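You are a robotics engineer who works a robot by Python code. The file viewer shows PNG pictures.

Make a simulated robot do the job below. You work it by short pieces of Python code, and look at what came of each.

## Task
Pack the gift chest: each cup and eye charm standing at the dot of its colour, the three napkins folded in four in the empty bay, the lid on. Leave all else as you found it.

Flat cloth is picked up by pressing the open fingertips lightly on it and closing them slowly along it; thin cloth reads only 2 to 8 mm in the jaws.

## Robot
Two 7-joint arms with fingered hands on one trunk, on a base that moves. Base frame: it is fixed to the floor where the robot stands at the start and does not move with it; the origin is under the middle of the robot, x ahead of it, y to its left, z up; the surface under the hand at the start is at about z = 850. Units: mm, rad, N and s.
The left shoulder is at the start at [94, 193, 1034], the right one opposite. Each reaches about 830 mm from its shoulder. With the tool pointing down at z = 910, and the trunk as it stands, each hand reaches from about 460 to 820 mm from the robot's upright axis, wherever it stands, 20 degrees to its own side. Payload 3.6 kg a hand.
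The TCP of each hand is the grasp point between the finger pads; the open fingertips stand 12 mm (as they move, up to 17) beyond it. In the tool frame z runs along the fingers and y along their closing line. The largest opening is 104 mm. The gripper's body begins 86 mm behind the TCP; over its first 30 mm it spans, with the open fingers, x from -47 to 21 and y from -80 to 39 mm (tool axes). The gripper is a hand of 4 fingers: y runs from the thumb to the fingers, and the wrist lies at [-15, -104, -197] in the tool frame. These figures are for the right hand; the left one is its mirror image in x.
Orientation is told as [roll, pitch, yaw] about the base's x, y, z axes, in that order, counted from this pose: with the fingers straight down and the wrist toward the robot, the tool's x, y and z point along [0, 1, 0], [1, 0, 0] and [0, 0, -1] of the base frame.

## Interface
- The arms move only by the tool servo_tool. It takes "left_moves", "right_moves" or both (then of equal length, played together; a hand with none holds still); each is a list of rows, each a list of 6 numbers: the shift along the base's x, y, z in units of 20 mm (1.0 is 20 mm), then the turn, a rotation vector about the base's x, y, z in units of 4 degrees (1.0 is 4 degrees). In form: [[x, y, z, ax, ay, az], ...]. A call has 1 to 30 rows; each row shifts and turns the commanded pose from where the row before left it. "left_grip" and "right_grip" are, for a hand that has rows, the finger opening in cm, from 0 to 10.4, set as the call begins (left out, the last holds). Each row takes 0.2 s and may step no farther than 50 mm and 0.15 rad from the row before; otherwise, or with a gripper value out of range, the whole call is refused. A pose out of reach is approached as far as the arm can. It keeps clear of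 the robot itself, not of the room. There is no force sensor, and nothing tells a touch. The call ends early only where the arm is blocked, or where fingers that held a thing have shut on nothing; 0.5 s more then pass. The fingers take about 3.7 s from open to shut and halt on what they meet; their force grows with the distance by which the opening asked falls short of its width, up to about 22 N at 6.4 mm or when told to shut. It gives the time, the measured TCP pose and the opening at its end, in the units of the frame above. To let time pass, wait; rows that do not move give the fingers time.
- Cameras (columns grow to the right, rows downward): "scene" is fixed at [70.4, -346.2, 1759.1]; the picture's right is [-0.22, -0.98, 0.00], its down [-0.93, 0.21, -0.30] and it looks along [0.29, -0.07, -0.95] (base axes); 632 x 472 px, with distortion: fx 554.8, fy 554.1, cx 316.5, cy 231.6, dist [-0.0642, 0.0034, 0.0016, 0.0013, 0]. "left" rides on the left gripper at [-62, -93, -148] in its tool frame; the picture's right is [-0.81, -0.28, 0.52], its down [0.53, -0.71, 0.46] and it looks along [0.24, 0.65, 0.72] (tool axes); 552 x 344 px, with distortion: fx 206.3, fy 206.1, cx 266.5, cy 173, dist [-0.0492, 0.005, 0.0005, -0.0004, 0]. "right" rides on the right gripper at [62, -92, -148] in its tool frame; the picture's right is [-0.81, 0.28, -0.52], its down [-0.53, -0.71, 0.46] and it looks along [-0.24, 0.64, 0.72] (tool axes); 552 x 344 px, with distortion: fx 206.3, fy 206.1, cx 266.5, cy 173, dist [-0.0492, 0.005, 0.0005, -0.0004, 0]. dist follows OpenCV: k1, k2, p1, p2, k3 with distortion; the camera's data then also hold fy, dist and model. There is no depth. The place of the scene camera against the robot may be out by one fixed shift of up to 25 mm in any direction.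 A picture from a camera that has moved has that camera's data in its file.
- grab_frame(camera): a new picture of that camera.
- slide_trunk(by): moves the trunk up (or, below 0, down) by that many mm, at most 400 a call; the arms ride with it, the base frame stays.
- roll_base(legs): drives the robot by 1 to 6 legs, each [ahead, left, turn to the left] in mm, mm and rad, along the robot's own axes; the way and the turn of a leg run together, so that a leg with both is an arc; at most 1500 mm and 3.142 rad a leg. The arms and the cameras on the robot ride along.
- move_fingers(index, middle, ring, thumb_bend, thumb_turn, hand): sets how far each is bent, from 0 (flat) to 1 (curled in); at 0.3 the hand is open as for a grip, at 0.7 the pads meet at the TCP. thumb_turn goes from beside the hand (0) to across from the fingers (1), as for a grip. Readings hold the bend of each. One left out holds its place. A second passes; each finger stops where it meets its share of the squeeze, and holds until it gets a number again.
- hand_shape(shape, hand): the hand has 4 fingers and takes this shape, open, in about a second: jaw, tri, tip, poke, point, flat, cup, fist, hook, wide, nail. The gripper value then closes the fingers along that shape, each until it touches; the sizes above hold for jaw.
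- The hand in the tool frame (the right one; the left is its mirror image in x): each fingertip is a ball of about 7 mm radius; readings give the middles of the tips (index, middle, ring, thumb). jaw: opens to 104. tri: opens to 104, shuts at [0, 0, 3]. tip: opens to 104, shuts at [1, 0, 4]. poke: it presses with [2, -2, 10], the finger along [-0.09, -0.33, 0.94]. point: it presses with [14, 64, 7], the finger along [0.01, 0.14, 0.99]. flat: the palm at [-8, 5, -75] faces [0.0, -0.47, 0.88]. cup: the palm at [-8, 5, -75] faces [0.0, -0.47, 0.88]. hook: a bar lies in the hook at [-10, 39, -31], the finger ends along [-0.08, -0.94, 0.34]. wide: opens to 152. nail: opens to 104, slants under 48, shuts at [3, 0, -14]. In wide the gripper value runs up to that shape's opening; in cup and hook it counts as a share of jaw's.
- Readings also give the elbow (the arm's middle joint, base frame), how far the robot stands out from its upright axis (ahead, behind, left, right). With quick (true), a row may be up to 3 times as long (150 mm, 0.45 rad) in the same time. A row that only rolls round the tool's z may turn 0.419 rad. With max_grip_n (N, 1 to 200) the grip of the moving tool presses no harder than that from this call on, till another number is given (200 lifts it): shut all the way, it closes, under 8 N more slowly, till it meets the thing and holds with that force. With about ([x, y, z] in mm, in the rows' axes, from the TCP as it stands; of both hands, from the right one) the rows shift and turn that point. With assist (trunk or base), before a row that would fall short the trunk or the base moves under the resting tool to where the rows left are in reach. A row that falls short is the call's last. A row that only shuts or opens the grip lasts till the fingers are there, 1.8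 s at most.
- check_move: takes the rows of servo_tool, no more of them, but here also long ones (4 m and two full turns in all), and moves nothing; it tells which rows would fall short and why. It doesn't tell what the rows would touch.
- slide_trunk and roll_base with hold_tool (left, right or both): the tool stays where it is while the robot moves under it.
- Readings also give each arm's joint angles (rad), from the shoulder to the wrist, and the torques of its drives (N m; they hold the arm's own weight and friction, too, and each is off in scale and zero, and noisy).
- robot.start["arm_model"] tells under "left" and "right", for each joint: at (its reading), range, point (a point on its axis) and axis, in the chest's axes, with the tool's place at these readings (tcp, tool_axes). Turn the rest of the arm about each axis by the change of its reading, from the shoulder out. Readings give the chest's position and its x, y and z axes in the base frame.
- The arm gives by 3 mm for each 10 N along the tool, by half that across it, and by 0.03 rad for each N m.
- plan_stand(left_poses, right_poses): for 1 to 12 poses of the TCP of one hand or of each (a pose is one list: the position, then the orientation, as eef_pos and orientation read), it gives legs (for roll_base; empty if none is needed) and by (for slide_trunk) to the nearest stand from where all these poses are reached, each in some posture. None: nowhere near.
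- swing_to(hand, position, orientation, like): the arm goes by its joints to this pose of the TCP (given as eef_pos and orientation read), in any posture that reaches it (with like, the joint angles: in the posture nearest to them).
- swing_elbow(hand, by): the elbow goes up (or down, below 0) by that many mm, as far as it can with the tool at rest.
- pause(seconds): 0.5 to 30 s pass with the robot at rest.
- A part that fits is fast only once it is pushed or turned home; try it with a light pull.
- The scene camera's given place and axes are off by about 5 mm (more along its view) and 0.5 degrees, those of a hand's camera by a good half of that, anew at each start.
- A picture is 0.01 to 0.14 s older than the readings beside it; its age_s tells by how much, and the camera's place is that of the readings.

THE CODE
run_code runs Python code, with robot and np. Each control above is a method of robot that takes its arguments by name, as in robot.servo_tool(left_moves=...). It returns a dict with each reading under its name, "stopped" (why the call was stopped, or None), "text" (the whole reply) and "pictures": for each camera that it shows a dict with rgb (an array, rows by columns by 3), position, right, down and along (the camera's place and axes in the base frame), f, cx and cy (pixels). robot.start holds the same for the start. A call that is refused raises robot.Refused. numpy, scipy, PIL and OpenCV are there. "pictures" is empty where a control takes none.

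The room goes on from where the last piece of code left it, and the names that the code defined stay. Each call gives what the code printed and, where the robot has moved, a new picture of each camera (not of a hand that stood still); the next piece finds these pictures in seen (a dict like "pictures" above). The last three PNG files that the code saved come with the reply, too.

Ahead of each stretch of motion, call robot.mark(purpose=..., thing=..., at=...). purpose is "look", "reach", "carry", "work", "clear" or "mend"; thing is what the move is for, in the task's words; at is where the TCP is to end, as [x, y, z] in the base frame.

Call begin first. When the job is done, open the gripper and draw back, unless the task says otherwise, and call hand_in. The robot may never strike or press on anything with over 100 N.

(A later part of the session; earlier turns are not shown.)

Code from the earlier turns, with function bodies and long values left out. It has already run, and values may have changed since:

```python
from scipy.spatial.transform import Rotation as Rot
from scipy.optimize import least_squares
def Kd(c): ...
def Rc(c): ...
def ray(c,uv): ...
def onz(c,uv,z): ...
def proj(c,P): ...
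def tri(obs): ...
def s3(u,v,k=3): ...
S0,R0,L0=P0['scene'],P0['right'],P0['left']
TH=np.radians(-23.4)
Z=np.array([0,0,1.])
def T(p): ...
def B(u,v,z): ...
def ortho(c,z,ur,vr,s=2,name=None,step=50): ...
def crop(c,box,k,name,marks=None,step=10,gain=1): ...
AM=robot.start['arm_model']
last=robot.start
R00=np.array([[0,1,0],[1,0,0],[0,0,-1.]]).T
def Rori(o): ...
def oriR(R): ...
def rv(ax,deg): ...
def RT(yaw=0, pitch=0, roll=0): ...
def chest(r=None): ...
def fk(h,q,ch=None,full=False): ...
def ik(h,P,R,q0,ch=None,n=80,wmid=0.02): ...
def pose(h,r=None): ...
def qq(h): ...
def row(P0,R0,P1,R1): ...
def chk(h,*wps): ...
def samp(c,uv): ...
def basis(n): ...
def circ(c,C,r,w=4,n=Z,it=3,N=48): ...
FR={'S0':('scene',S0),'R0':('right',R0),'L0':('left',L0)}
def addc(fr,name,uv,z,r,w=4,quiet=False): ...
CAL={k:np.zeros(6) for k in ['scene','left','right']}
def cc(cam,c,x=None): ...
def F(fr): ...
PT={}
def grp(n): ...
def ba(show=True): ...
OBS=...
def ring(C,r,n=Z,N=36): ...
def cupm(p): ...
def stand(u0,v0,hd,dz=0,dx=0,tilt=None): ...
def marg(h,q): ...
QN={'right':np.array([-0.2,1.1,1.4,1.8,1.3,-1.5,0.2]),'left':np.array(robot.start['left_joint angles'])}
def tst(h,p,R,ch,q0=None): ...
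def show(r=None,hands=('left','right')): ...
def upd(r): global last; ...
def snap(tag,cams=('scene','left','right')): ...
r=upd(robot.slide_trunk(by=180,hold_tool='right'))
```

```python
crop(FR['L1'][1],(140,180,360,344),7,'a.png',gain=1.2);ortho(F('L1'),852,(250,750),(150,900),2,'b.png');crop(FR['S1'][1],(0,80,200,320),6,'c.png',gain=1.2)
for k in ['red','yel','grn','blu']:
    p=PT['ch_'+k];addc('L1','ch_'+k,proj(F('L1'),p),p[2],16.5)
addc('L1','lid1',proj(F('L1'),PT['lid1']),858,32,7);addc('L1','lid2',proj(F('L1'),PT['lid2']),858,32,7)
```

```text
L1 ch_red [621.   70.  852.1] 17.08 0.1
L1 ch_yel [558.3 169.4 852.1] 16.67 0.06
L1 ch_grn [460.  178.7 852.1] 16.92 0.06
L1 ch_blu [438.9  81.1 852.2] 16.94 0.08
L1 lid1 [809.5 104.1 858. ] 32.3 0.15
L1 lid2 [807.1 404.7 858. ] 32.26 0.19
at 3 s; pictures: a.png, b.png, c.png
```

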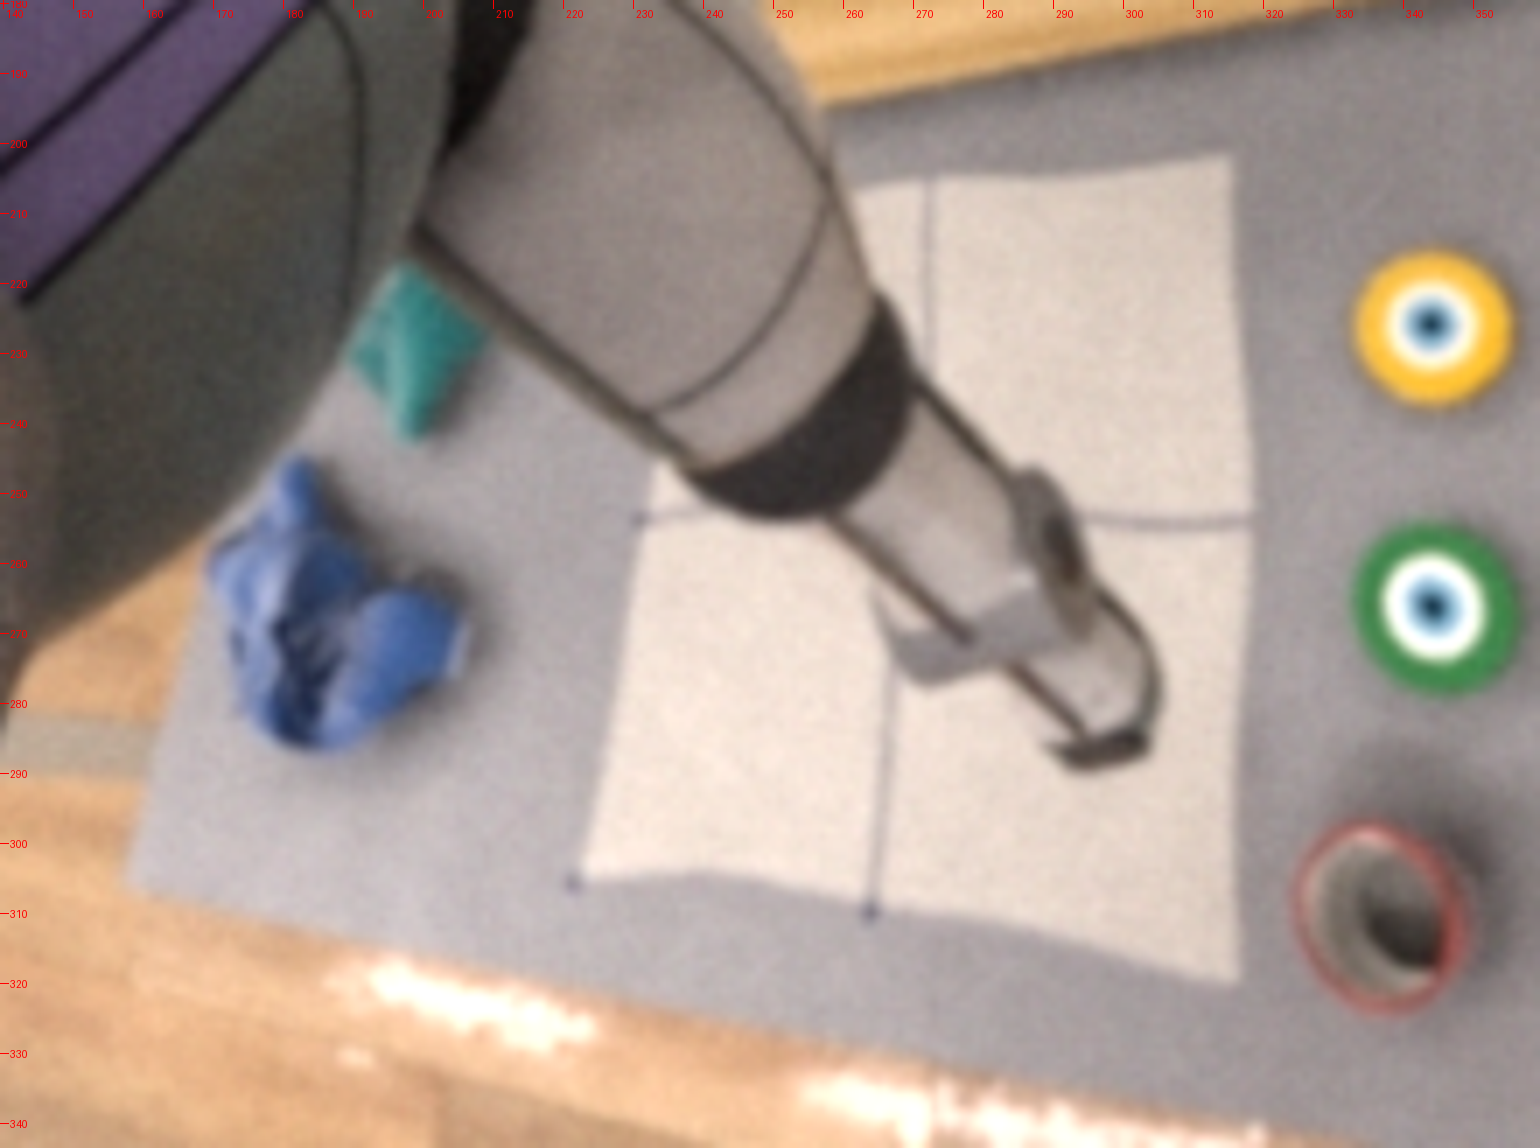

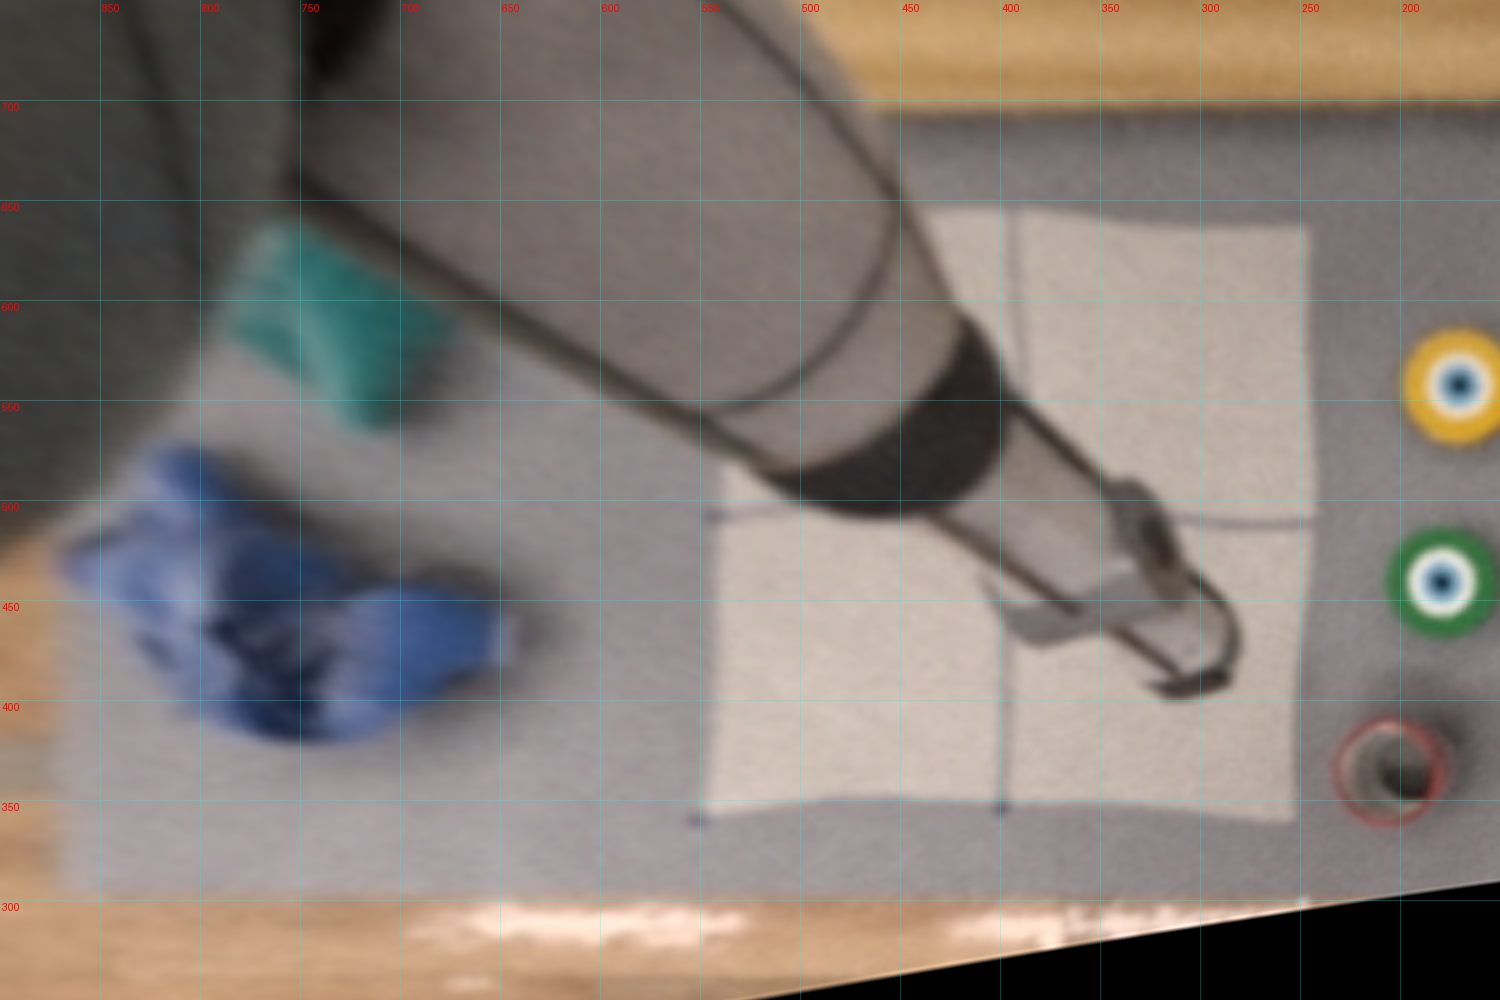

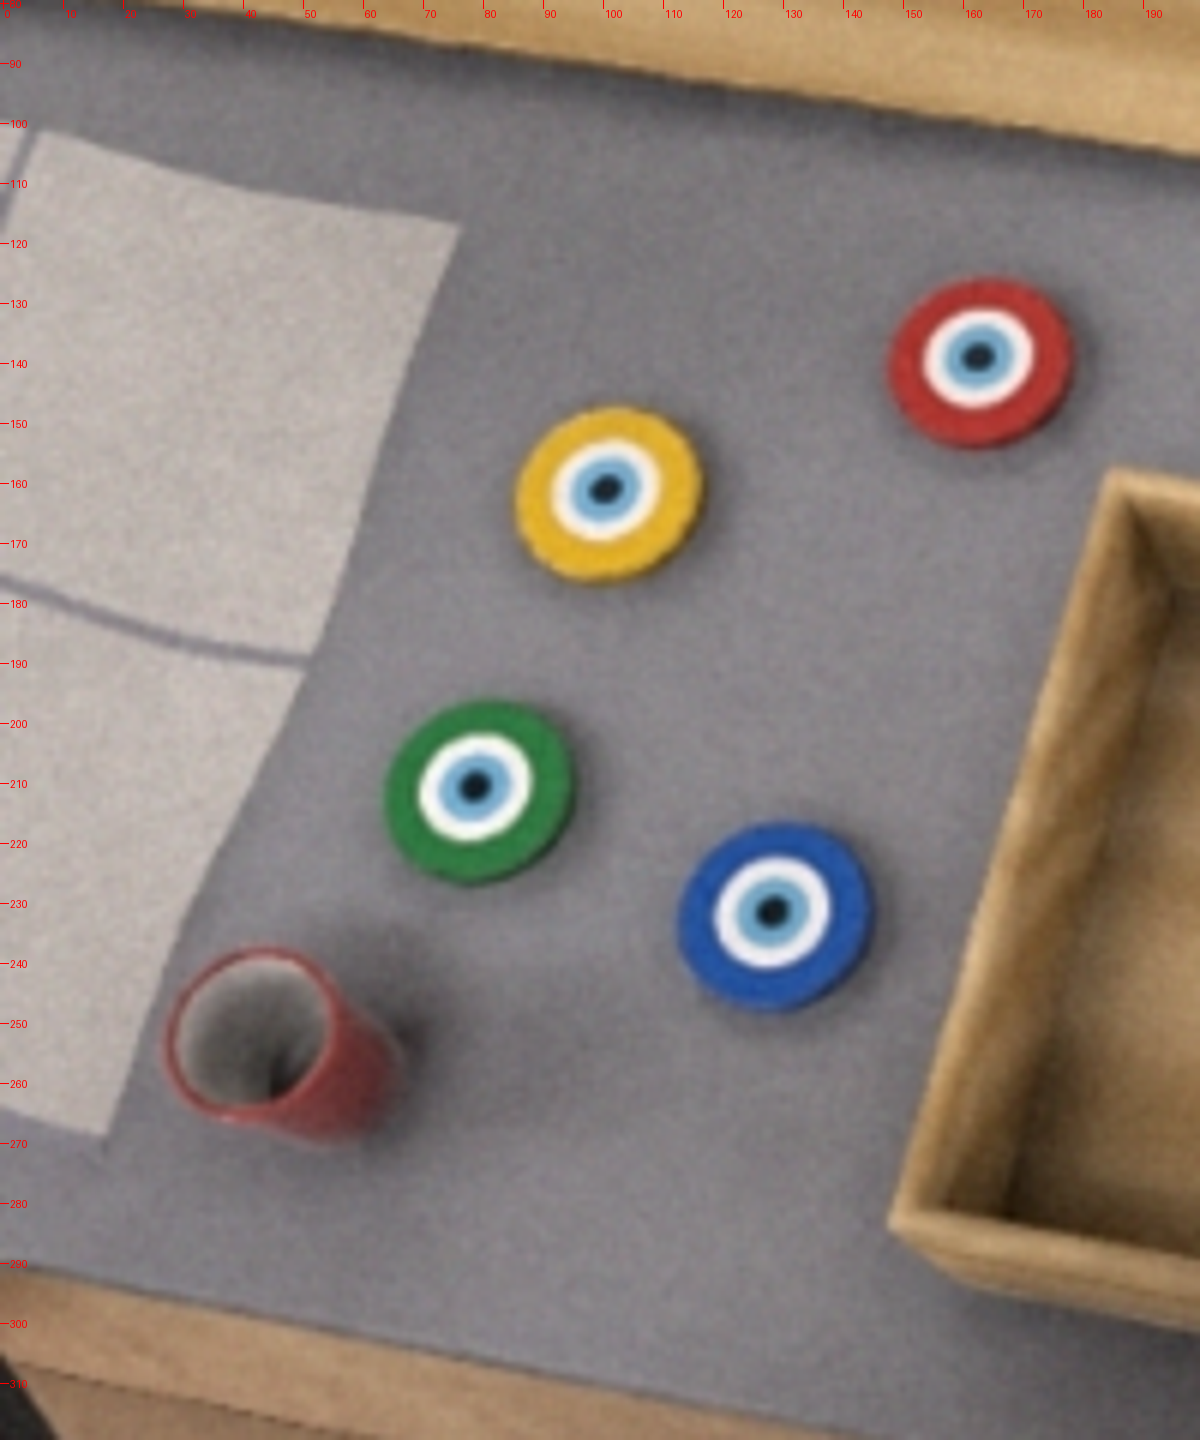

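```python
OBS+=[('S1','cup_r',np.array([41.2,251.8])),('L1','cup_r',np.array([334.9,310.5]))]
ba()
CH1=chest()
def stand(u0,v0,hd,f=1.):
    Rz=rv(Z,np.degrees(TH)+hd);c0=chest(robot.start)[0];cp=c0+f*(CH1[0]-c0)+[1.8,2.7,0]
    return B(u0,v0,0)+Rz@cp,Rz@rv([0,1,0],36.1+f*(24.2-36.1))
QN['right']=qq('right')
for st in [(0,-130,23.4),(0,-200,23.4),(0,-260,10),(20,-230,10),(20,-280,0)]:
    ch=stand(*st);print(st)
    for nm,h,p,R in [('blue','right',B(780,-570,895),RT(-10,12)),('yel','right',B(691,-575,895),RT(-10,12)),('grn','right',B(377,-588,895),RT(0,12)),('h1','right',B(513,-253,903),RT(20,12)),('h4','right',B(513,-457,903),RT(20,12)),('s1','right',B(417,-253,905),RT(0,0)),('s4','right',B(417,-457,905),RT(0,0)),
        ('redcup','left',B(367,192,895),RT(0,12)),('h2L','left',B(513,-321,903),RT(-40,12)),('chR','left',B(622,72,860),RT(-10,0)),('chB','left',B(439,82,860),RT(-10,0))]:
        print('   ',nm,tst(h,p,R,ch))
```

```text
scene [-5.89, -10.36, 5.46, 0.19, 0.48, -0.13]
left [-0.75, 0.12, -0.85, -0.2, -0.06, -0.13]
right [0.02, 0.63, 0.84, -0.24, 0.22, 0.06]
card [ 622.8 -110.1  850.7] [('S0', 0.3), ('R0', 0.4), ('L0', 0.3)]
cardR [ 762.4 -510.2  851.4] [('S0', 0.1), ('R0', 0.2)]
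ch_blu [437.6  81.6 853.2] [('S0', 0.3), ('R0', 0.3), ('L0', 0.2), ('L1', 0.3)]
ch_grn [458.4 179.3 853.2] [('S0', 0.2), ('R0', 0.2), ('L0', 0.2), ('L1', 0.3)]
ch_red [619.9  71.1 853.2] [('S0', 0.1), ('R0', 0.2), ('L0', 0.3), ('L1', 0.2)]
ch_yel [556.8 170.2 853.2] [('S0', 0.1), ('R0', 0.2), ('L0', 0.2), ('L1', 0.2)]
cup_b [ 779.1 -568.6  902.1] [('S0', 0.0), ('R0', 0.1)]
cup_g [ 376.7 -587.4  902.1] [('S0', 0.0)]
cup_r [366.2 193.3 902.1] [('L0', 0.5), ('S1', 0.0), ('L1', 0.8)]
cup_y [ 691.2 -574.3  902.1] [('S0', 0.3), ('R0', 0.3)]
d1 [ 456.4 -252.3  878.1] [('S0', 0.1), ('R0', 0.0)]
d2 [ 456.1 -320.3  878.1] [('S0', 0.1), ('R0', 0.1)]
h1 [ 512.1 -252.4  878.1] [('S0', 0.1), ('R0', 0.1)]
h2 [ 511.8 -320.3  878.1] [('S0', 0.0), ('R0', 0.1)]
lid1 [809.6 106.1 856.6] [('S0', 0.2), ('R0', 0.1), ('L0', 0.3), ('L1', 0.2)]
lid2 [806.6 407.4 856.7] [('S0', 0.3), ('L0', 1.1), ('L1', 0.3)]
rimFL [565.2   1.1 915.1] [('S0', 0.6), ('R0', 0.4), ('L0', 0.3)]
rimFR [ 563.9 -502.5  915.1] [('S0', 0.2), ('R0', 0.3)]
rimNL [345.8   2.5 915.1] [('S0', 0.0)]
(0, -130, 23.4)
    blue X 43
    yel ok 0.73/j1 q4=1.23 ez1218
    grn ok 0.49/j4 q4=2.02 ez1018
    h1 ok 0.17/j4 q4=2.34 ez1189
    h4 ok 0.51/j4 q4=2.00 ez1038
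    s1 X 60
    s4 ok 0.16/j4 q4=2.35 ez1038
    redcup ok 0.27/j4 q4=2.24 ez1119
    h2L X 23
    chR ok 0.49/j2 q4=0.91 ez1096
    chB ok 0.60/j4 q4=1.92 ez1083
(0, -200, 23.4)
    blue ok 0.24/j1 q4=0.91 ez1225
    yel ok 0.69/j1 q4=1.44 ez1222
    grn ok 0.25/j4 q4=2.26 ez1024
    h1 ok 0.17/j4 q4=2.34 ez1248
    h4 ok 0.35/j4 q4=2.17 ez1055
    s1 X 33
    s4 X 5
    redcup ok 0.41/j4 q4=2.10 ez1142
    h2L ok 0.21/j2 q4=1.35 ez1074
    chR ok 0.57/j2 q4=0.83 ez1099
    chB ok 0.66/j4 q4=1.86 ez1096
(0, -260, 10)
    blue ok 0.06/j2 q4=0.81 ez1203
    yel ok 0.30/j1 q4=1.42 ez1247
    grn ok 0.07/j4 q4=2.44 ez1044
    h1 ok 0.07/j2 q4=2.13 ez1233
    h4 ok 0.34/j4 q4=2.17 ez1241
    s1 X 16
    s4 ok 0.02/j4 q4=2.49 ez1249
    redcup ok 0.46/j4 q4=2.06 ez1211
    h2L ok 0.67/j2 q4=1.70 ez1079
    chR ok 1.04/j2 q4=1.09 ez1104
    chB ok 0.57/j4 q4=1.94 ez1139
(20, -230, 10)
    blue ok 0.13/j2 q4=0.92 ez1219
    yel ok 0.32/j1 q4=1.47 ez1242
    grn ok 0.11/j4 q4=2.40 ez1036
    h1 ok 0.14/j2 q4=2.24 ez1244
    h4 ok 0.31/j4 q4=2.21 ez1215
    s1 ok 0.02/j2 q4=2.43 ez1225
    s4 X 18
    redcup ok 0.32/j4 q4=2.19 ez1217
    h2L ok 0.60/j2 q4=1.73 ez1074
    chR ok 1.09/j2 q4=1.28 ez1104
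    chB ok 0.45/j4 q4=2.06 ez1137
(20, -280, 0)
    blue X 86
    yel ok 0.13/j2 q4=1.40 ez1236
    grn ok 0.02/j4 q4=2.49 ez1082
    h1 X 76
    h4 ok 0.33/j1 q4=2.16 ez1250
    s1 X 123
    s4 ok 0.05/j4 q4=2.47 ez1263
    redcup ok 0.44/j4 q4=2.08 ez1234
    h2L ok 0.55/j4 q4=1.96 ez1081
    chR ok 1.15/j4 q4=1.36 ez1127
    chB ok 0.46/j4 q4=2.06 ez1194
at 3 s; pictures: none, as the robot has not moved
```

```python
from scipy.spatial.transform import Slerp
from scipy.ndimage import uniform_filter1d
CMD={h:pose(h) for h in('left','right')}
def sync(*hs):
    for h in hs or('left','right'): CMD[h]=pose(h)
def path(h,wps,step=36,dstep=6.5,blend=30,n=None,start=None):
    P0,R0=start or CMD[h];Ps=[P0]+[np.array(w[0],float) for w in wps];Rs=[R0]
    for w in wps: Rs.append(Rs[-1] if w[1] is None else w[1])
    L=[0]
    for i in range(len(wps)):
        st=wps[i][2] if len(wps[i])>2 else step
        a=np.degrees(np.linalg.norm(Rot.from_matrix(Rs[i+1]@Rs[i].T).as_rotvec()))
        L.append(L[-1]+max(np.linalg.norm(Ps[i+1]-Ps[i])/st,a/dstep,1e-3))
    L=np.array(L);M=600;s=np.linspace(0,L[-1],M);X=np.stack([np.interp(s,L,np.array(Ps)[:,k]) for k in range(3)],1)
    w=int(blend/step/L[-1]*M)
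    if len(wps)>1 and w>0:
        w=min(w,M//3);Xp=np.r_[2*X[0]-X[w:0:-1],X,2*X[-1]-X[-2:-w-2:-1]];X=uniform_filter1d(Xp,2*w+1,axis=0)[w:-w]
    if n is None: n=max(1,int(np.ceil(L[-1]+(1.2 if L[-1]>1.5 else 0))))
    v=np.ones(n)
    if n>=3: v[0]=.5;v[-1]=.4
    if n>=6: v[1]=.9;v[-2]=.8
    t=np.cumsum(v)/v.sum()*L[-1];t[-1]=L[-1]
    Pn=np.stack([np.interp(t,s,X[:,k]) for k in range(3)],1);Pn[-1]=Ps[-1]
    Rn=Slerp(L,Rot.from_matrix(np.array(Rs)))(np.clip(t,0,L[-1])).as_matrix()
    return list(zip(Pn,Rn))
def rows_of(h,ps):
    P,R=CMD[h];out=[]
    for P1,R1 in ps: out.append([float(x) for x in row(P,R,P1,R1)]);P,R=P1,R1
    return out
def go(left=None,right=None,lg=None,rg=None,force=None,dry=False,wait=0,check=True,quiet=False,**kw):
    W={h:w for h,w in(('left',left),('right',right)) if w is not None}
    ps={h:(path(h,w,**kw) if len(w) else [CMD[h]]) for h,w in W.items()};n=max(len(p) for p in ps.values())
    if len(ps)>1 and 'n' not in kw: ps={h:(path(h,w,n=n,**kw) if len(w) else [CMD[h]]*n) for h,w in W.items()}
    ps={h:p+[p[-1]]*(n-len(p)+wait) for h,p in ps.items()}
    args={h+'_moves':rows_of(h,p) for h,p in ps.items()};n+=wait
    if check or dry:
        c=robot.check_move(**{k:v[:30] for k,v in args.items()})
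        if dry: print(n,'rows:',c['text']);return c
        if 'fall short' in c['text'] and 'would fall short' in c['text']: print('NOT MOVED',c['text']);raise RuntimeError('short')
    for i in range(0,n,30):
        a={k:v[i:i+30] for k,v in args.items()}
        if i==0:
            if lg is not None: a['left_grip']=lg/10
            if rg is not None: a['right_grip']=rg/10
            if force is not None: a['max_grip_n']=force
        r=upd(robot.servo_tool(**a))
        if r['stopped']: print('STOPPED',r['text'][:600]);sync(*W);raise RuntimeError('stopped')
    for h,p in ps.items():
        CMD[h]=p[-1];P,R=pose(h)
        if not quiet: print(h,'T',T(P),'err',T(P-CMD[h][0]),np.round(np.degrees(Rot.from_matrix(R@CMD[h][1].T).as_rotvec()),1),'w',last[h+'_gripper_width'],'t',last['time_s'])
    return r
def base_T():
    x,y,h=last['robot x, y, heading'];return T([x,y,0])[:2],np.degrees(h-TH)
def drive(u,v,hd,**kw):
    x,y,h=last['robot x, y, heading'];d=(B(u,v,0)-[x,y,0]);dh=np.radians(hd)+TH-h
    # an arc: the chord is the leg turned by half the turn
    d=rv(Z,-np.degrees(h+dh/2))@d
    if abs(dh)>1e-3: d=d*(dh/2)/np.sin(dh/2)
    r=upd(robot.roll_base(legs=[[float(d[0]),float(d[1]),float(dh)]],**kw));sync();print('base',base_T(),r['stopped']);return r
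drive(0,-200,23.4)
upd(robot.hand_shape(shape='tri',hand='right'));show()
snap('2');
```

```text
base (array([   3.2, -200.1]), np.float64(23.285408440973832)) None
t 6.8 stopped None
left T [ 461.3  -47.1 1261.2] rpyT [-0.   0.2 23.5] w 103.7 jaw q [2.248, 0.152, -1.049, 1.599, 1.159, -2.007, 1.25] elbT [ 244.3  140.6 1304. ]
   bend [0.3, 0.3, 0.3, 0.3, 0.97] tips [[-5.5, 58.4, 3.4], [11.1, 59.4, 4.0], [28.0, 59.9, 0.1], [0.2, -59.4, 2.0]]
right T [ 517.9 -472.9 1083.1] rpyT [ 0.   0.  23.5] w 102.1 tri q [-0.932, 1.23, 1.655, 2.096, 1.531, -1.22, 0.197] elbT [ 184.7 -661.  1197.1]
   bend [0.31, 0.3, 0.93, 0.3, 0.97] tips [[8.4, 57.8, 3.2], [-9.0, 59.4, 3.8], [-24.9, -7.4, -52.2], [-0.2, -60.1, 1.4]]
at 7 s; pictures: scene, right, left
```

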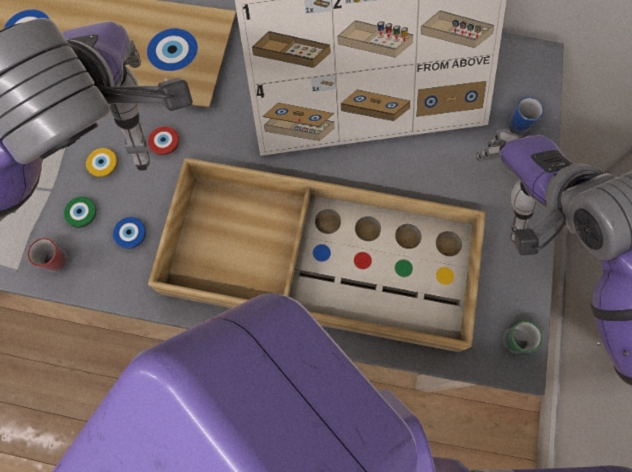

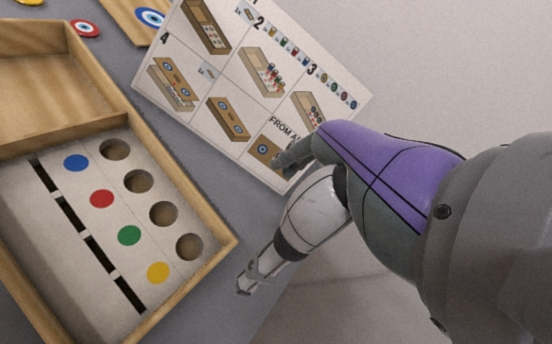

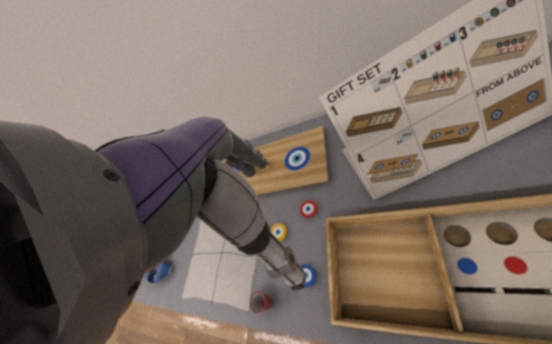

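```python
for i in (3,4):
    PT['d%d'%i]=PT['d1']+(i-1)*(PT['d2']-PT['d1']);PT['h%d'%i]=PT['h1']+(i-1)*(PT['h2']-PT['h1'])
def addk(fr,n,r,w=4,quiet=False):
    c=F(fr);C,r2,e=circ(c,PT[n],r,w)
    if not quiet: print(fr,n,T(C)-T(PT[n]),round(r2,2),round(e,2))
    if e<.35 and abs(r2-r)<1.2: OBS.append((fr,n,proj(c,C)))
for i in (1,2,3,4):
    for fr in('S2','R2'): addk(fr,'d%d'%i,14.8);addk(fr,'h%d'%i,22)
for n in('d1','d2'): addk('L2',n,14.8)
for n in('h1','h2'): addk('L2',n,22)
addk('L2','ch_red',16.7);addk('L2','lid1',32,7);addk('R2','ch_red',16.7);addk('R0','h3',22);addk('R2','lid1',32,7)
ba()
ortho(F('S2'),PT['d1'][2],(320,590),(-530,-180),4,'a.png',10);ortho(F('R2'),PT['d1'][2],(320,590),(-530,-180),4,'b.png',10)
crop(FR['R2'][1],(120,0,400,210),6,'c.png')
```

```text
S2 d1 [-0.   0.2  0. ] 14.73 0.12
S2 h1 [ 0.1 -0.   0. ] 21.94 0.17
R2 d1 [-0.2 -1.2  0. ] 14.68 0.1
R2 h1 [-0.6 -1.6  0. ] 21.69 0.12
S2 d2 [-0.1 -0.1  0. ] 14.63 0.11
S2 h2 [ 0.1 -0.1  0. ] 21.83 0.13
R2 d2 [-0.4 -0.7  0. ] 14.63 0.06
R2 h2 [-0.6 -1.1  0. ] 21.63 0.13
S2 d3 [-0.2 -0.   0. ] 14.69 0.07
S2 h3 [-0.  -0.3  0. ] 21.9 0.12
R2 d3 [-0.4 -0.2  0. ] 14.73 0.09
R2 h3 [-0.5 -0.8  0. ] 21.65 0.15
S2 d4 [-0.2 -0.2  0. ] 14.66 0.1
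S2 h4 [ 0.2 -0.7  0. ] 21.86 0.16
R2 d4 [-0.5  0.   0. ] 14.74 0.1
R2 h4 [-0.5 -0.4  0. ] 21.68 0.12
L2 d1 [-0.4  2.8  0. ] 14.22 0.08
L2 d2 [-0.2  3.   0. ] 14.28 0.09
L2 h1 [-0.4  2.9  0. ] 21.38 0.14
L2 h2 [-0.3  3.   0. ] 21.51 0.12
L2 ch_red [-1.1  0.7  0. ] 17.28 0.16
L2 lid1 [-1.8  1.1  0. ] 32.51 0.18
R2 ch_red [-0.9  1.1  0. ] 16.46 0.25
R0 h3 [-0.   0.1  0. ] 21.8 0.15
R2 lid1 [-0.6  0.9  0. ] 32.19 0.35
scene [-6.88, -8.87, 8.57, 0.29, 0.5, -0.08]
left [-0.0, -0.09, -1.39, -0.15, -0.02, -0.12]
right [-0.53, -0.08, 0.89, -0.25, 0.24, 0.1]
card [ 621.4 -110.3  853.2] [('S0', 0.3), ('R0', 0.4), ('L0', 0.3)]
cardR [ 760.9 -508.6  852.6] [('S0', 0.2), ('R0', 0.3)]
ch_blu [437.6  80.4 855.7] [('S0', 0.2), ('R0', 0.2), ('L0', 0.2), ('L1', 0.3)]
ch_grn [458.3 177.4 855.6] [('S0', 0.1), ('R0', 0.0), ('L0', 0.2), ('L1', 0.2)]
ch_red [618.7  69.8 855.6] [('S0', 0.1), ('R0', 0.1), ('L0', 0.3), ('L1', 0.2), ('L2', 0.1), ('R2', 0.2)]
ch_yel [556.1 168.4 855.6] [('S0', 0.1), ('R0', 0.0), ('L0', 0.2), ('L1', 0.1)]
cup_b [ 777.3 -566.8  903.3] [('S0', 0.0), ('R0', 0.2)]
cup_g [ 376.3 -584.9  903.3] [('S0', 0.0)]
cup_r [366.5 191.9 903.3] [('L0', 0.6), ('S1', 0.1), ('L1', 0.9)]
cup_y [ 689.6 -572.3  903.3] [('S0', 0.3), ('R0', 0.2)]
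d1 [ 456.7 -251.4  876.3] [('S0', 0.1), ('R0', 0.0), ('S2', 0.1), ('R2', 0.1), ('L2', 0.2)]
d2 [ 456.3 -319.5  876.4] [('S0', 0.0), ('R0', 0.1), ('S2', 0.0), ('R2', 0.2), ('L2', 0.2)]
d3 [ 455.9 -387.3  876.3] [('S2', 0.0), ('R2', 0.1)]
d4 [ 455.5 -455.4  876.3] [('S2', 0.0), ('R2', 0.1)]
h1 [ 512.6 -251.7  876.3] [('S0', 0.1), ('R0', 0.1), ('S2', 0.0), ('R2', 0.3), ('L2', 0.3)]
h2 [ 512.2 -319.6  876.3] [('S0', 0.1), ('R0', 0.1), ('S2', 0.0), ('R2', 0.2), ('L2', 0.2)]
h3 [ 511.7 -387.7  876.3] [('S2', 0.1), ('R2', 0.1), ('R0', 0.1)]
h4 [ 511.4 -455.5  876.3] [('S2', 0.0), ('R2', 0.1)]
lid1 [807.5 104.5 859. ] [('S0', 0.1), ('R0', 0.1), ('L0', 0.2), ('L1', 0.2), ('L2', 0.2), ('R2', 0.1)]
lid2 [805.  404.4 859. ] [('S0', 0.3), ('L0', 1.1), ('L1', 0.1)]
rimFL [564.4   0.3 916.9] [('S0', 0.7), ('R0', 0.6), ('L0', 0.4)]
rimFR [ 562.7 -500.4  916.8] [('S0', 0.4), ('R0', 0.5)]
rimNL [346.    1.8 916.9] [('S0', 0.0)]
at 7 s; pictures: a.png, b.png, c.png
```

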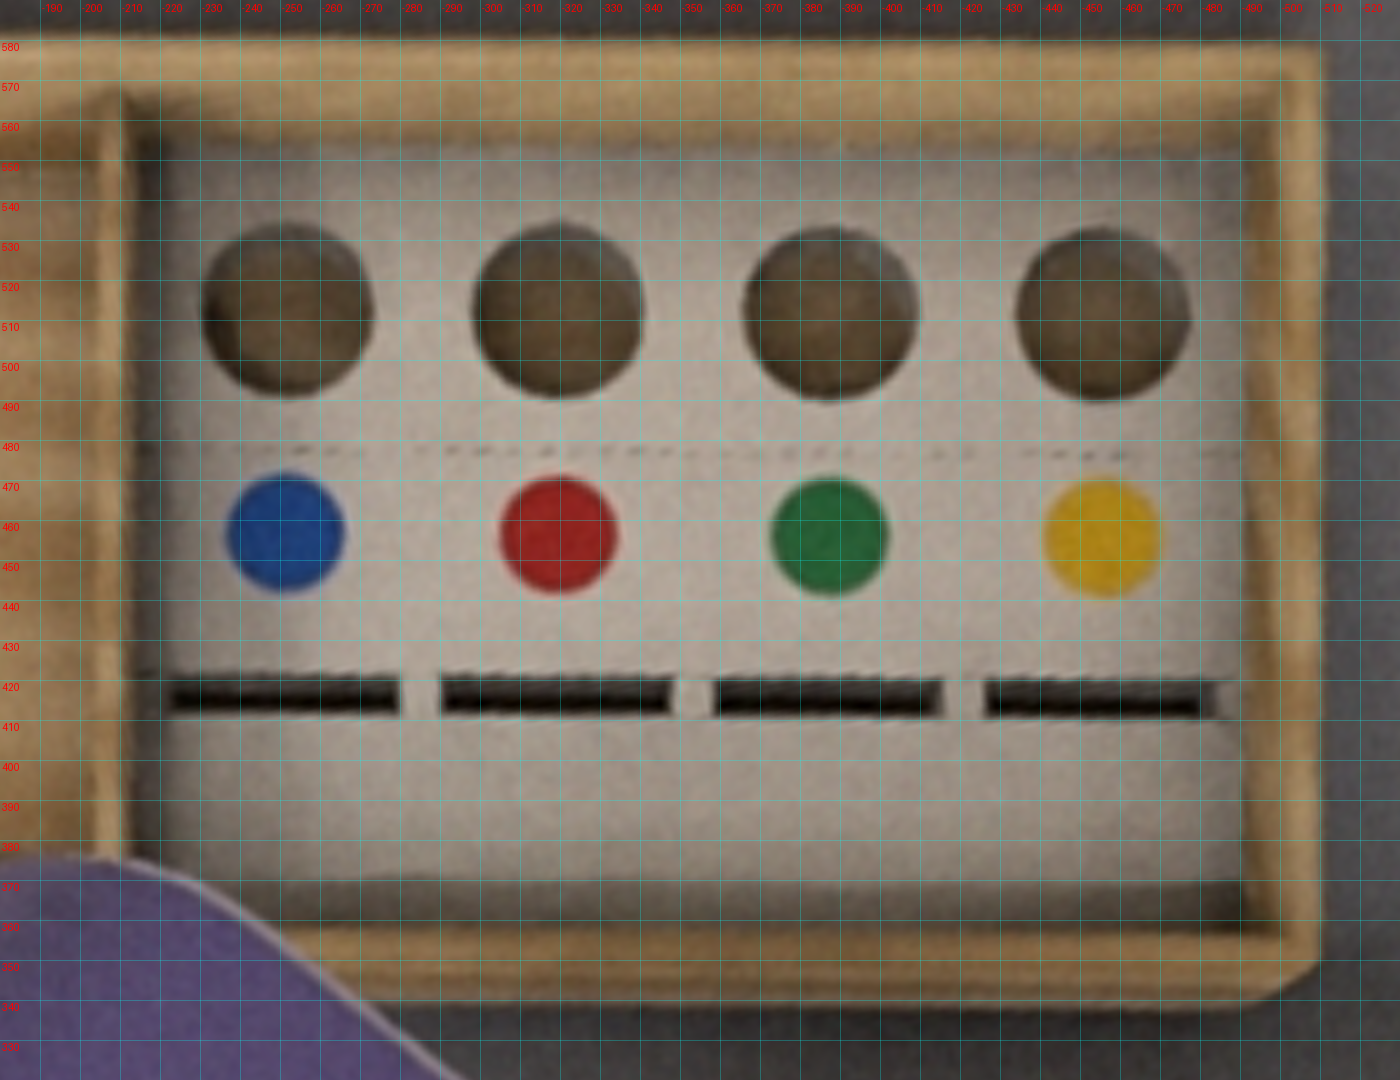

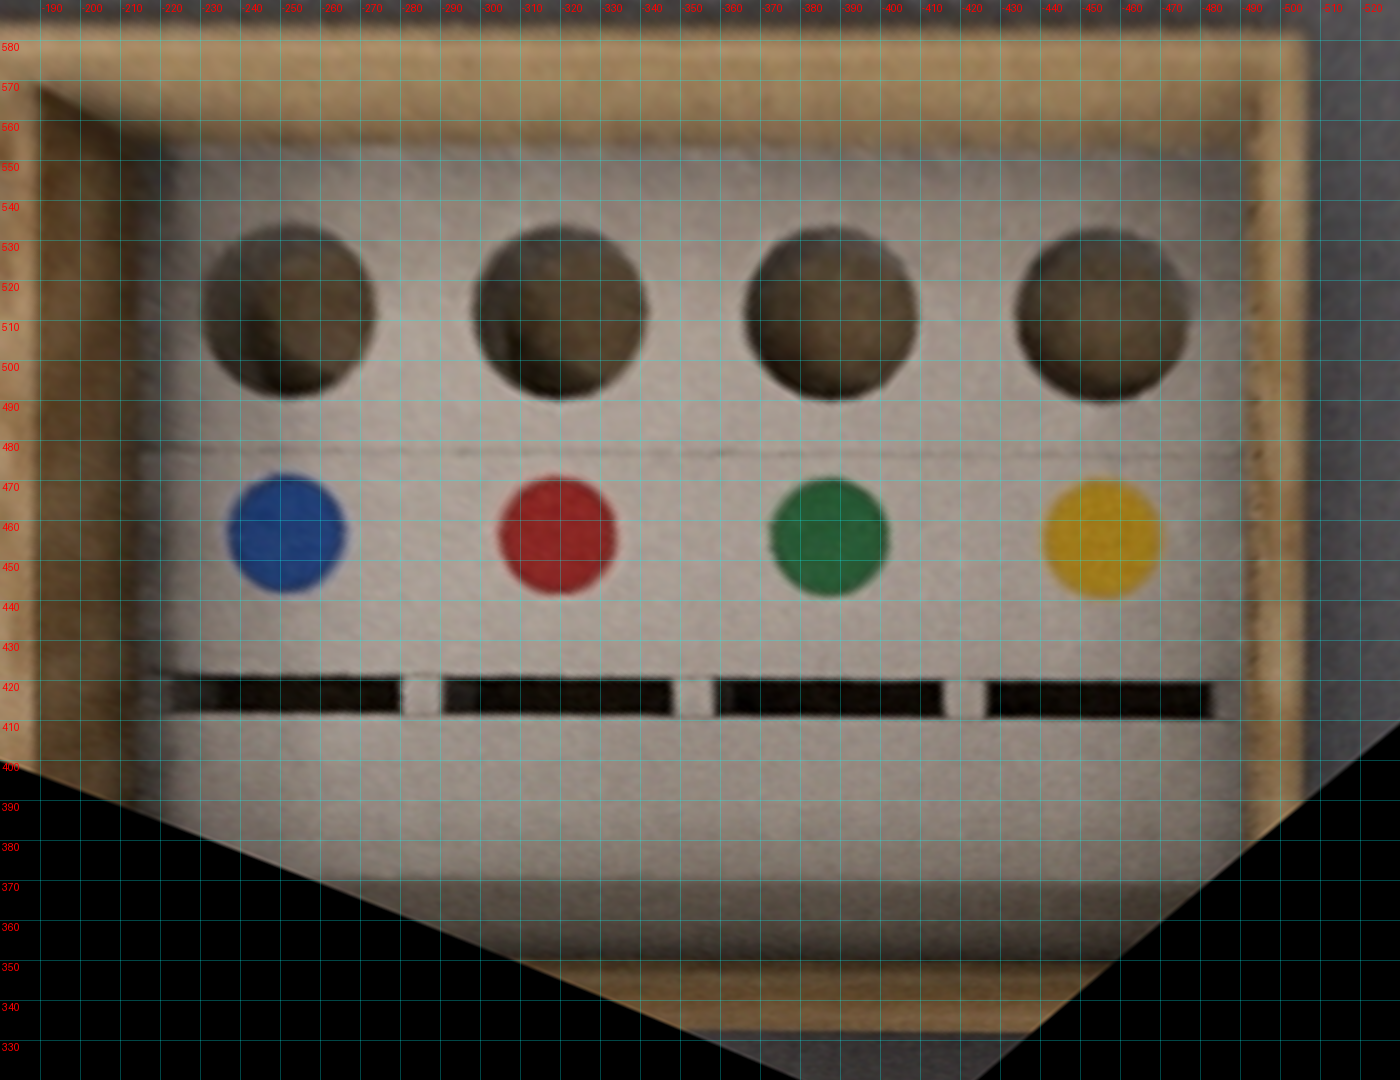

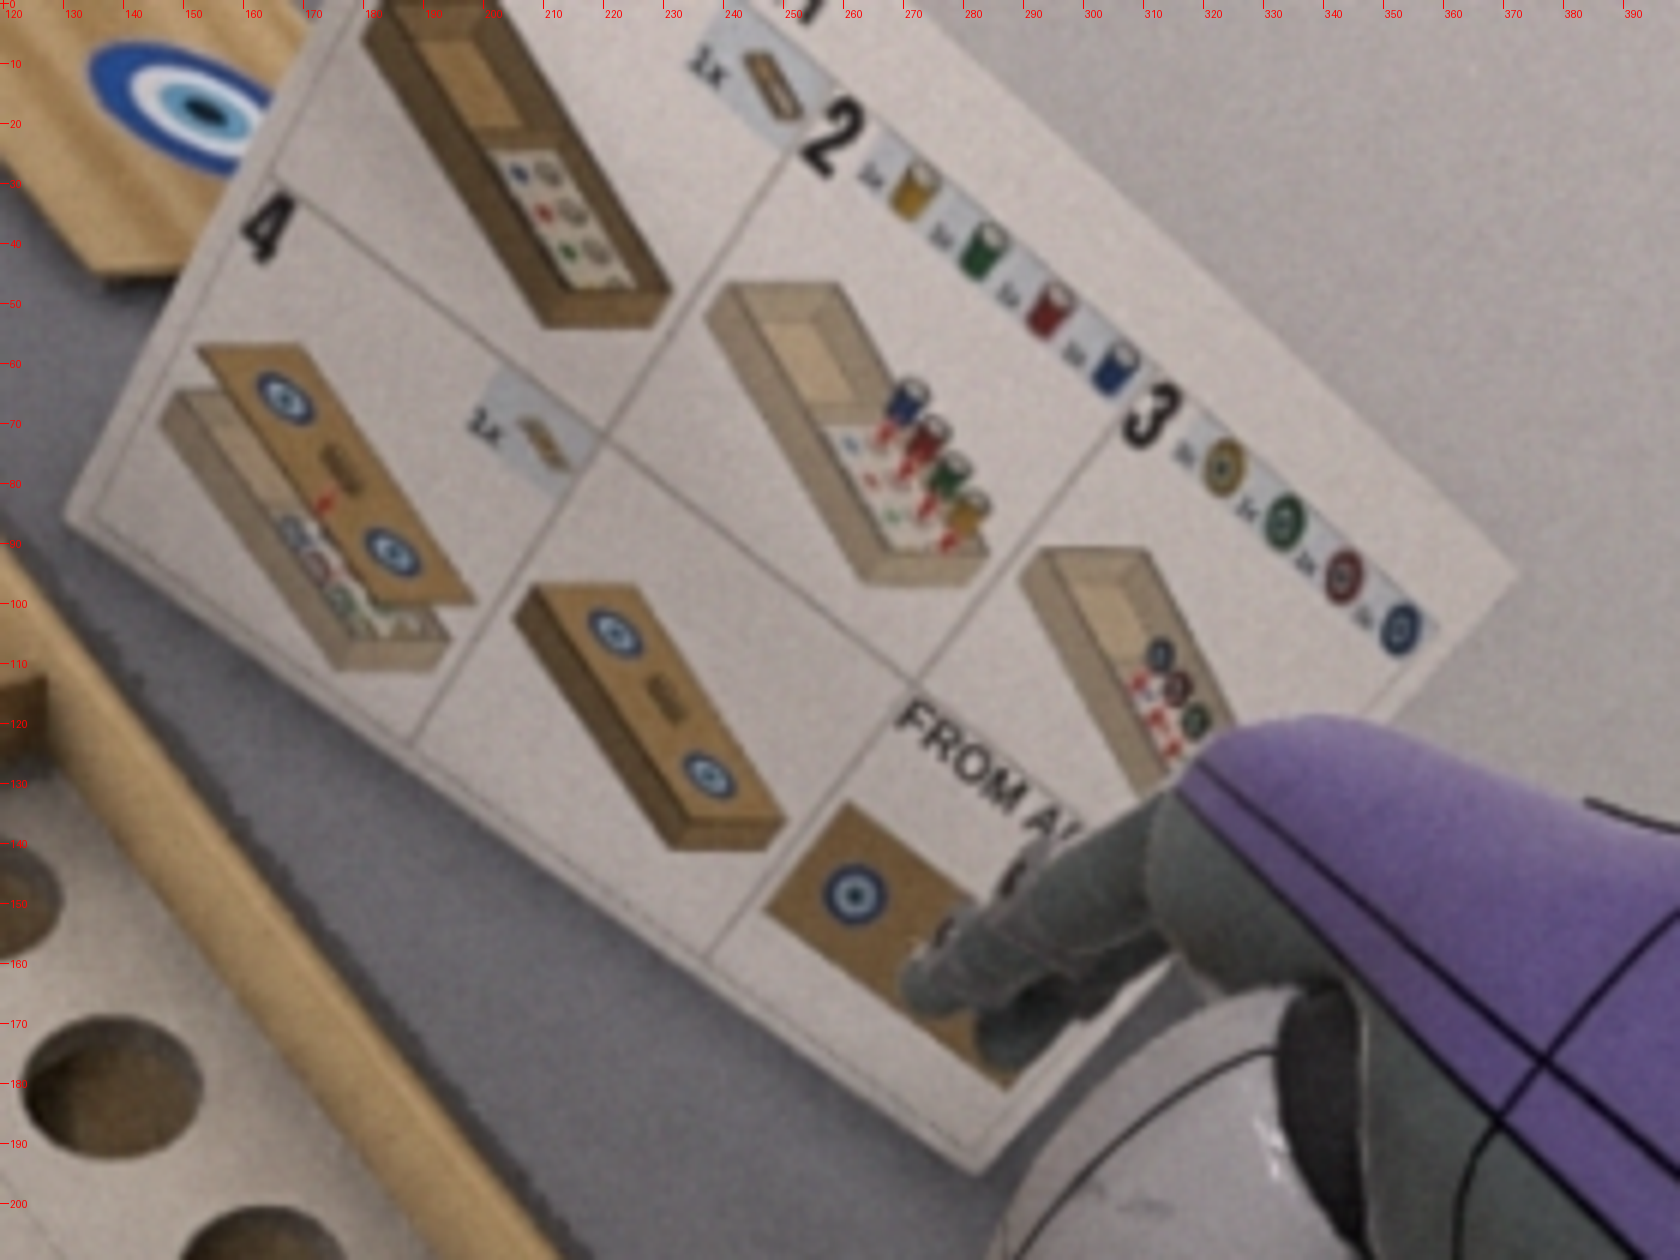

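```python
def at(G,R,off=(0,0,9)): return np.array(G,float)-R@np.array(off,float)
def mk(p,t,P): robot.mark(purpose=p,thing=t,at=[float(x) for x in P])
Rg=RT(-10,10);G=np.r_[PT['cup_y'][:2],889.5];Pg=at(G,Rg)
mk('reach','yellow cup',Pg)
go(right=[(Pg+B(-40,15,110),Rg),(Pg+Z*45,Rg)],rg=72)
show(hands=['right']);snap('3',('right','scene'))
crop(FR['R3'][1],(140,120,380,344),5,'a.png',proj(F('R3'),np.r_[ring(PT['cup_y'],24),ring(PT['cup_b'],24),ring(np.r_[PT['cup_y'][:2],850],18.5),pose('right')[0]+np.array(last['right_fingertips'])@pose('right')[1].T]))
```

```text
right T [ 687.7 -572.   943.1] err [-0.4  0.  -0.3] [0.2 0.1 0.1] w 71.3 t 9.0
t 9.0 stopped None
right T [ 687.7 -572.   943.1] rpyT [ 0.1 -9.8 -9.9] w 71.3 tri q [-0.881, 1.56, 1.021, 1.513, 0.944, -0.639, 0.908] elbT [ 280.6 -628.2 1200. ]
   bend [0.43, 0.42, 0.95, 0.43, 0.99] tips [[7.4, 43.5, 4.4], [-9.8, 42.4, 3.9], [-25.7, -6.9, -55.2], [0.1, -44.1, 2.6]]
at 9 s; pictures: scene, right, a.png
```

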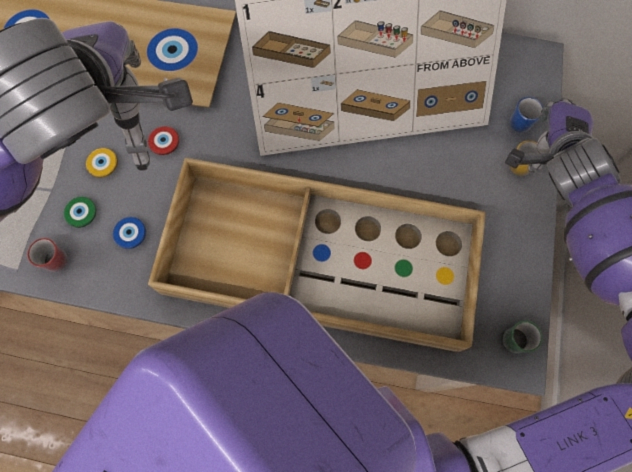

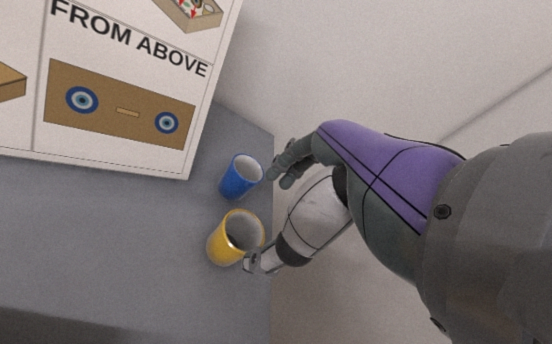

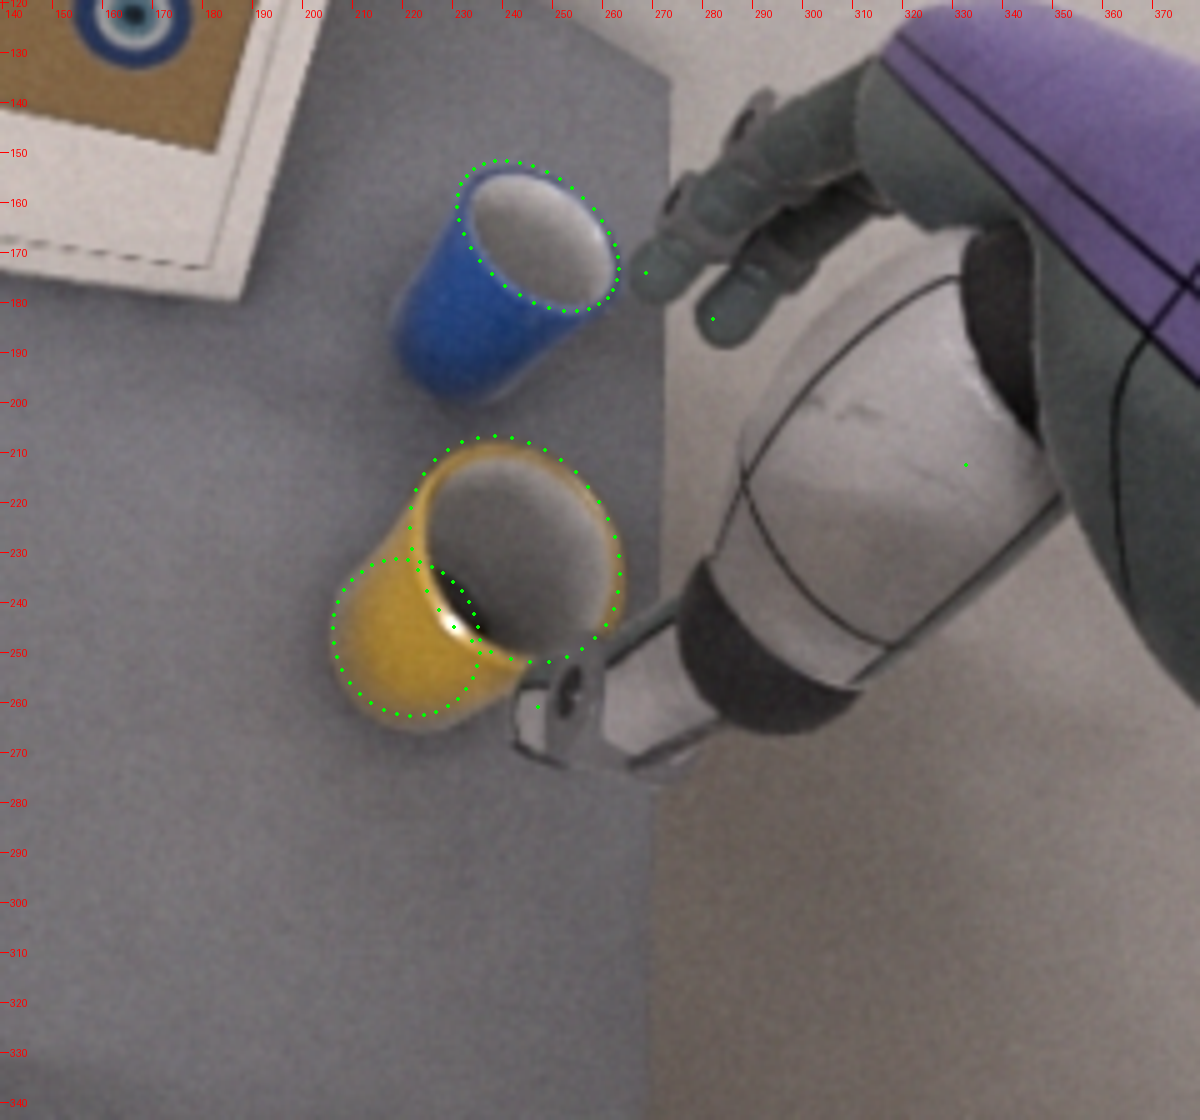

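```python
for n in('cup_y','cup_b'):
    C,r_,e=circ(F('R3'),PT[n],21.5,3);print(n,T(C),r_,e);OBS.append(('R3',n,proj(F('R3'),C)))
OBS.append(('R3','cardR',np.array([187.6,179.8])))
ba(False);print({k:np.round(v,2).tolist() for k,v in CAL.items()});print([(n,T(PT[n])) for n in('cup_y','cup_b','cup_g','h4','ch_red')])
OFF=(-.6,0,4)
G=np.r_[PT['cup_y'][:2],889.5];Pg=at(G,Rg,OFF)
go(right=[(Pg,Rg)],step=22)
go(right=[],rg=0,force=10)
show(hands=['right']);snap('4',('right',))
crop(FR['R4'][1],(180,130,360,320),6,'a.png',proj(F('R4'),np.r_[ring(PT['cup_y'],24),ring(np.r_[PT['cup_y'][:2],850],20),pose('right')[0]+np.array(last['right_fingertips'])@pose('right')[1].T]))
```

```text
cup_y [ 689.9 -572.9  903.3] 22.69007094932445 0.39499581266545114
cup_b [ 775.4 -568.   903.3] 21.696920873320533 0.2660747358400464
{'scene': [-7.21, -9.22, 7.85, 0.21, 0.51, -0.04], 'left': [-0.36, 0.24, -1.28, -0.16, 0.03, -0.07], 'right': [-0.94, 0.35, 0.48, -0.26, 0.23, 0.14]}
[('cup_y', array([ 689.9, -573.1,  902. ])), ('cup_b', array([ 776.8, -567.9,  901.9])), ('cup_g', array([ 375.4, -585.6,  902. ])), ('h4', array([ 510.6, -455.8,  875.8])), ('ch_red', array([618.2,  69.9, 855.1]))]
right T [ 689.  -572.   893.6] err [-0.3  0.4  0.2] [ 0.2 -0.   0.1] w 71.3 t 10.3
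right T [ 689.2 -572.   893.6] err [-0.1  0.3  0.2] [0.1 0.  0.1] w 37.5 t 12.4
t 12.4 stopped None
right T [ 689.2 -572.   893.6] rpyT [ 0.1 -9.9 -9.9] w 37.5 tri q [-0.838, 1.651, 0.754, 1.436, 0.808, -0.468, 1.161] elbT [ 301.4 -616.  1205. ]
   bend [0.55, 0.57, 0.98, 0.55, 1.0] tips [[9.3, 26.0, 4.1], [-7.8, 24.5, 3.8], [-25.2, -7.0, -59.3], [0.4, -29.2, 3.0]]
at 12 s; pictures: scene, right, a.png
```

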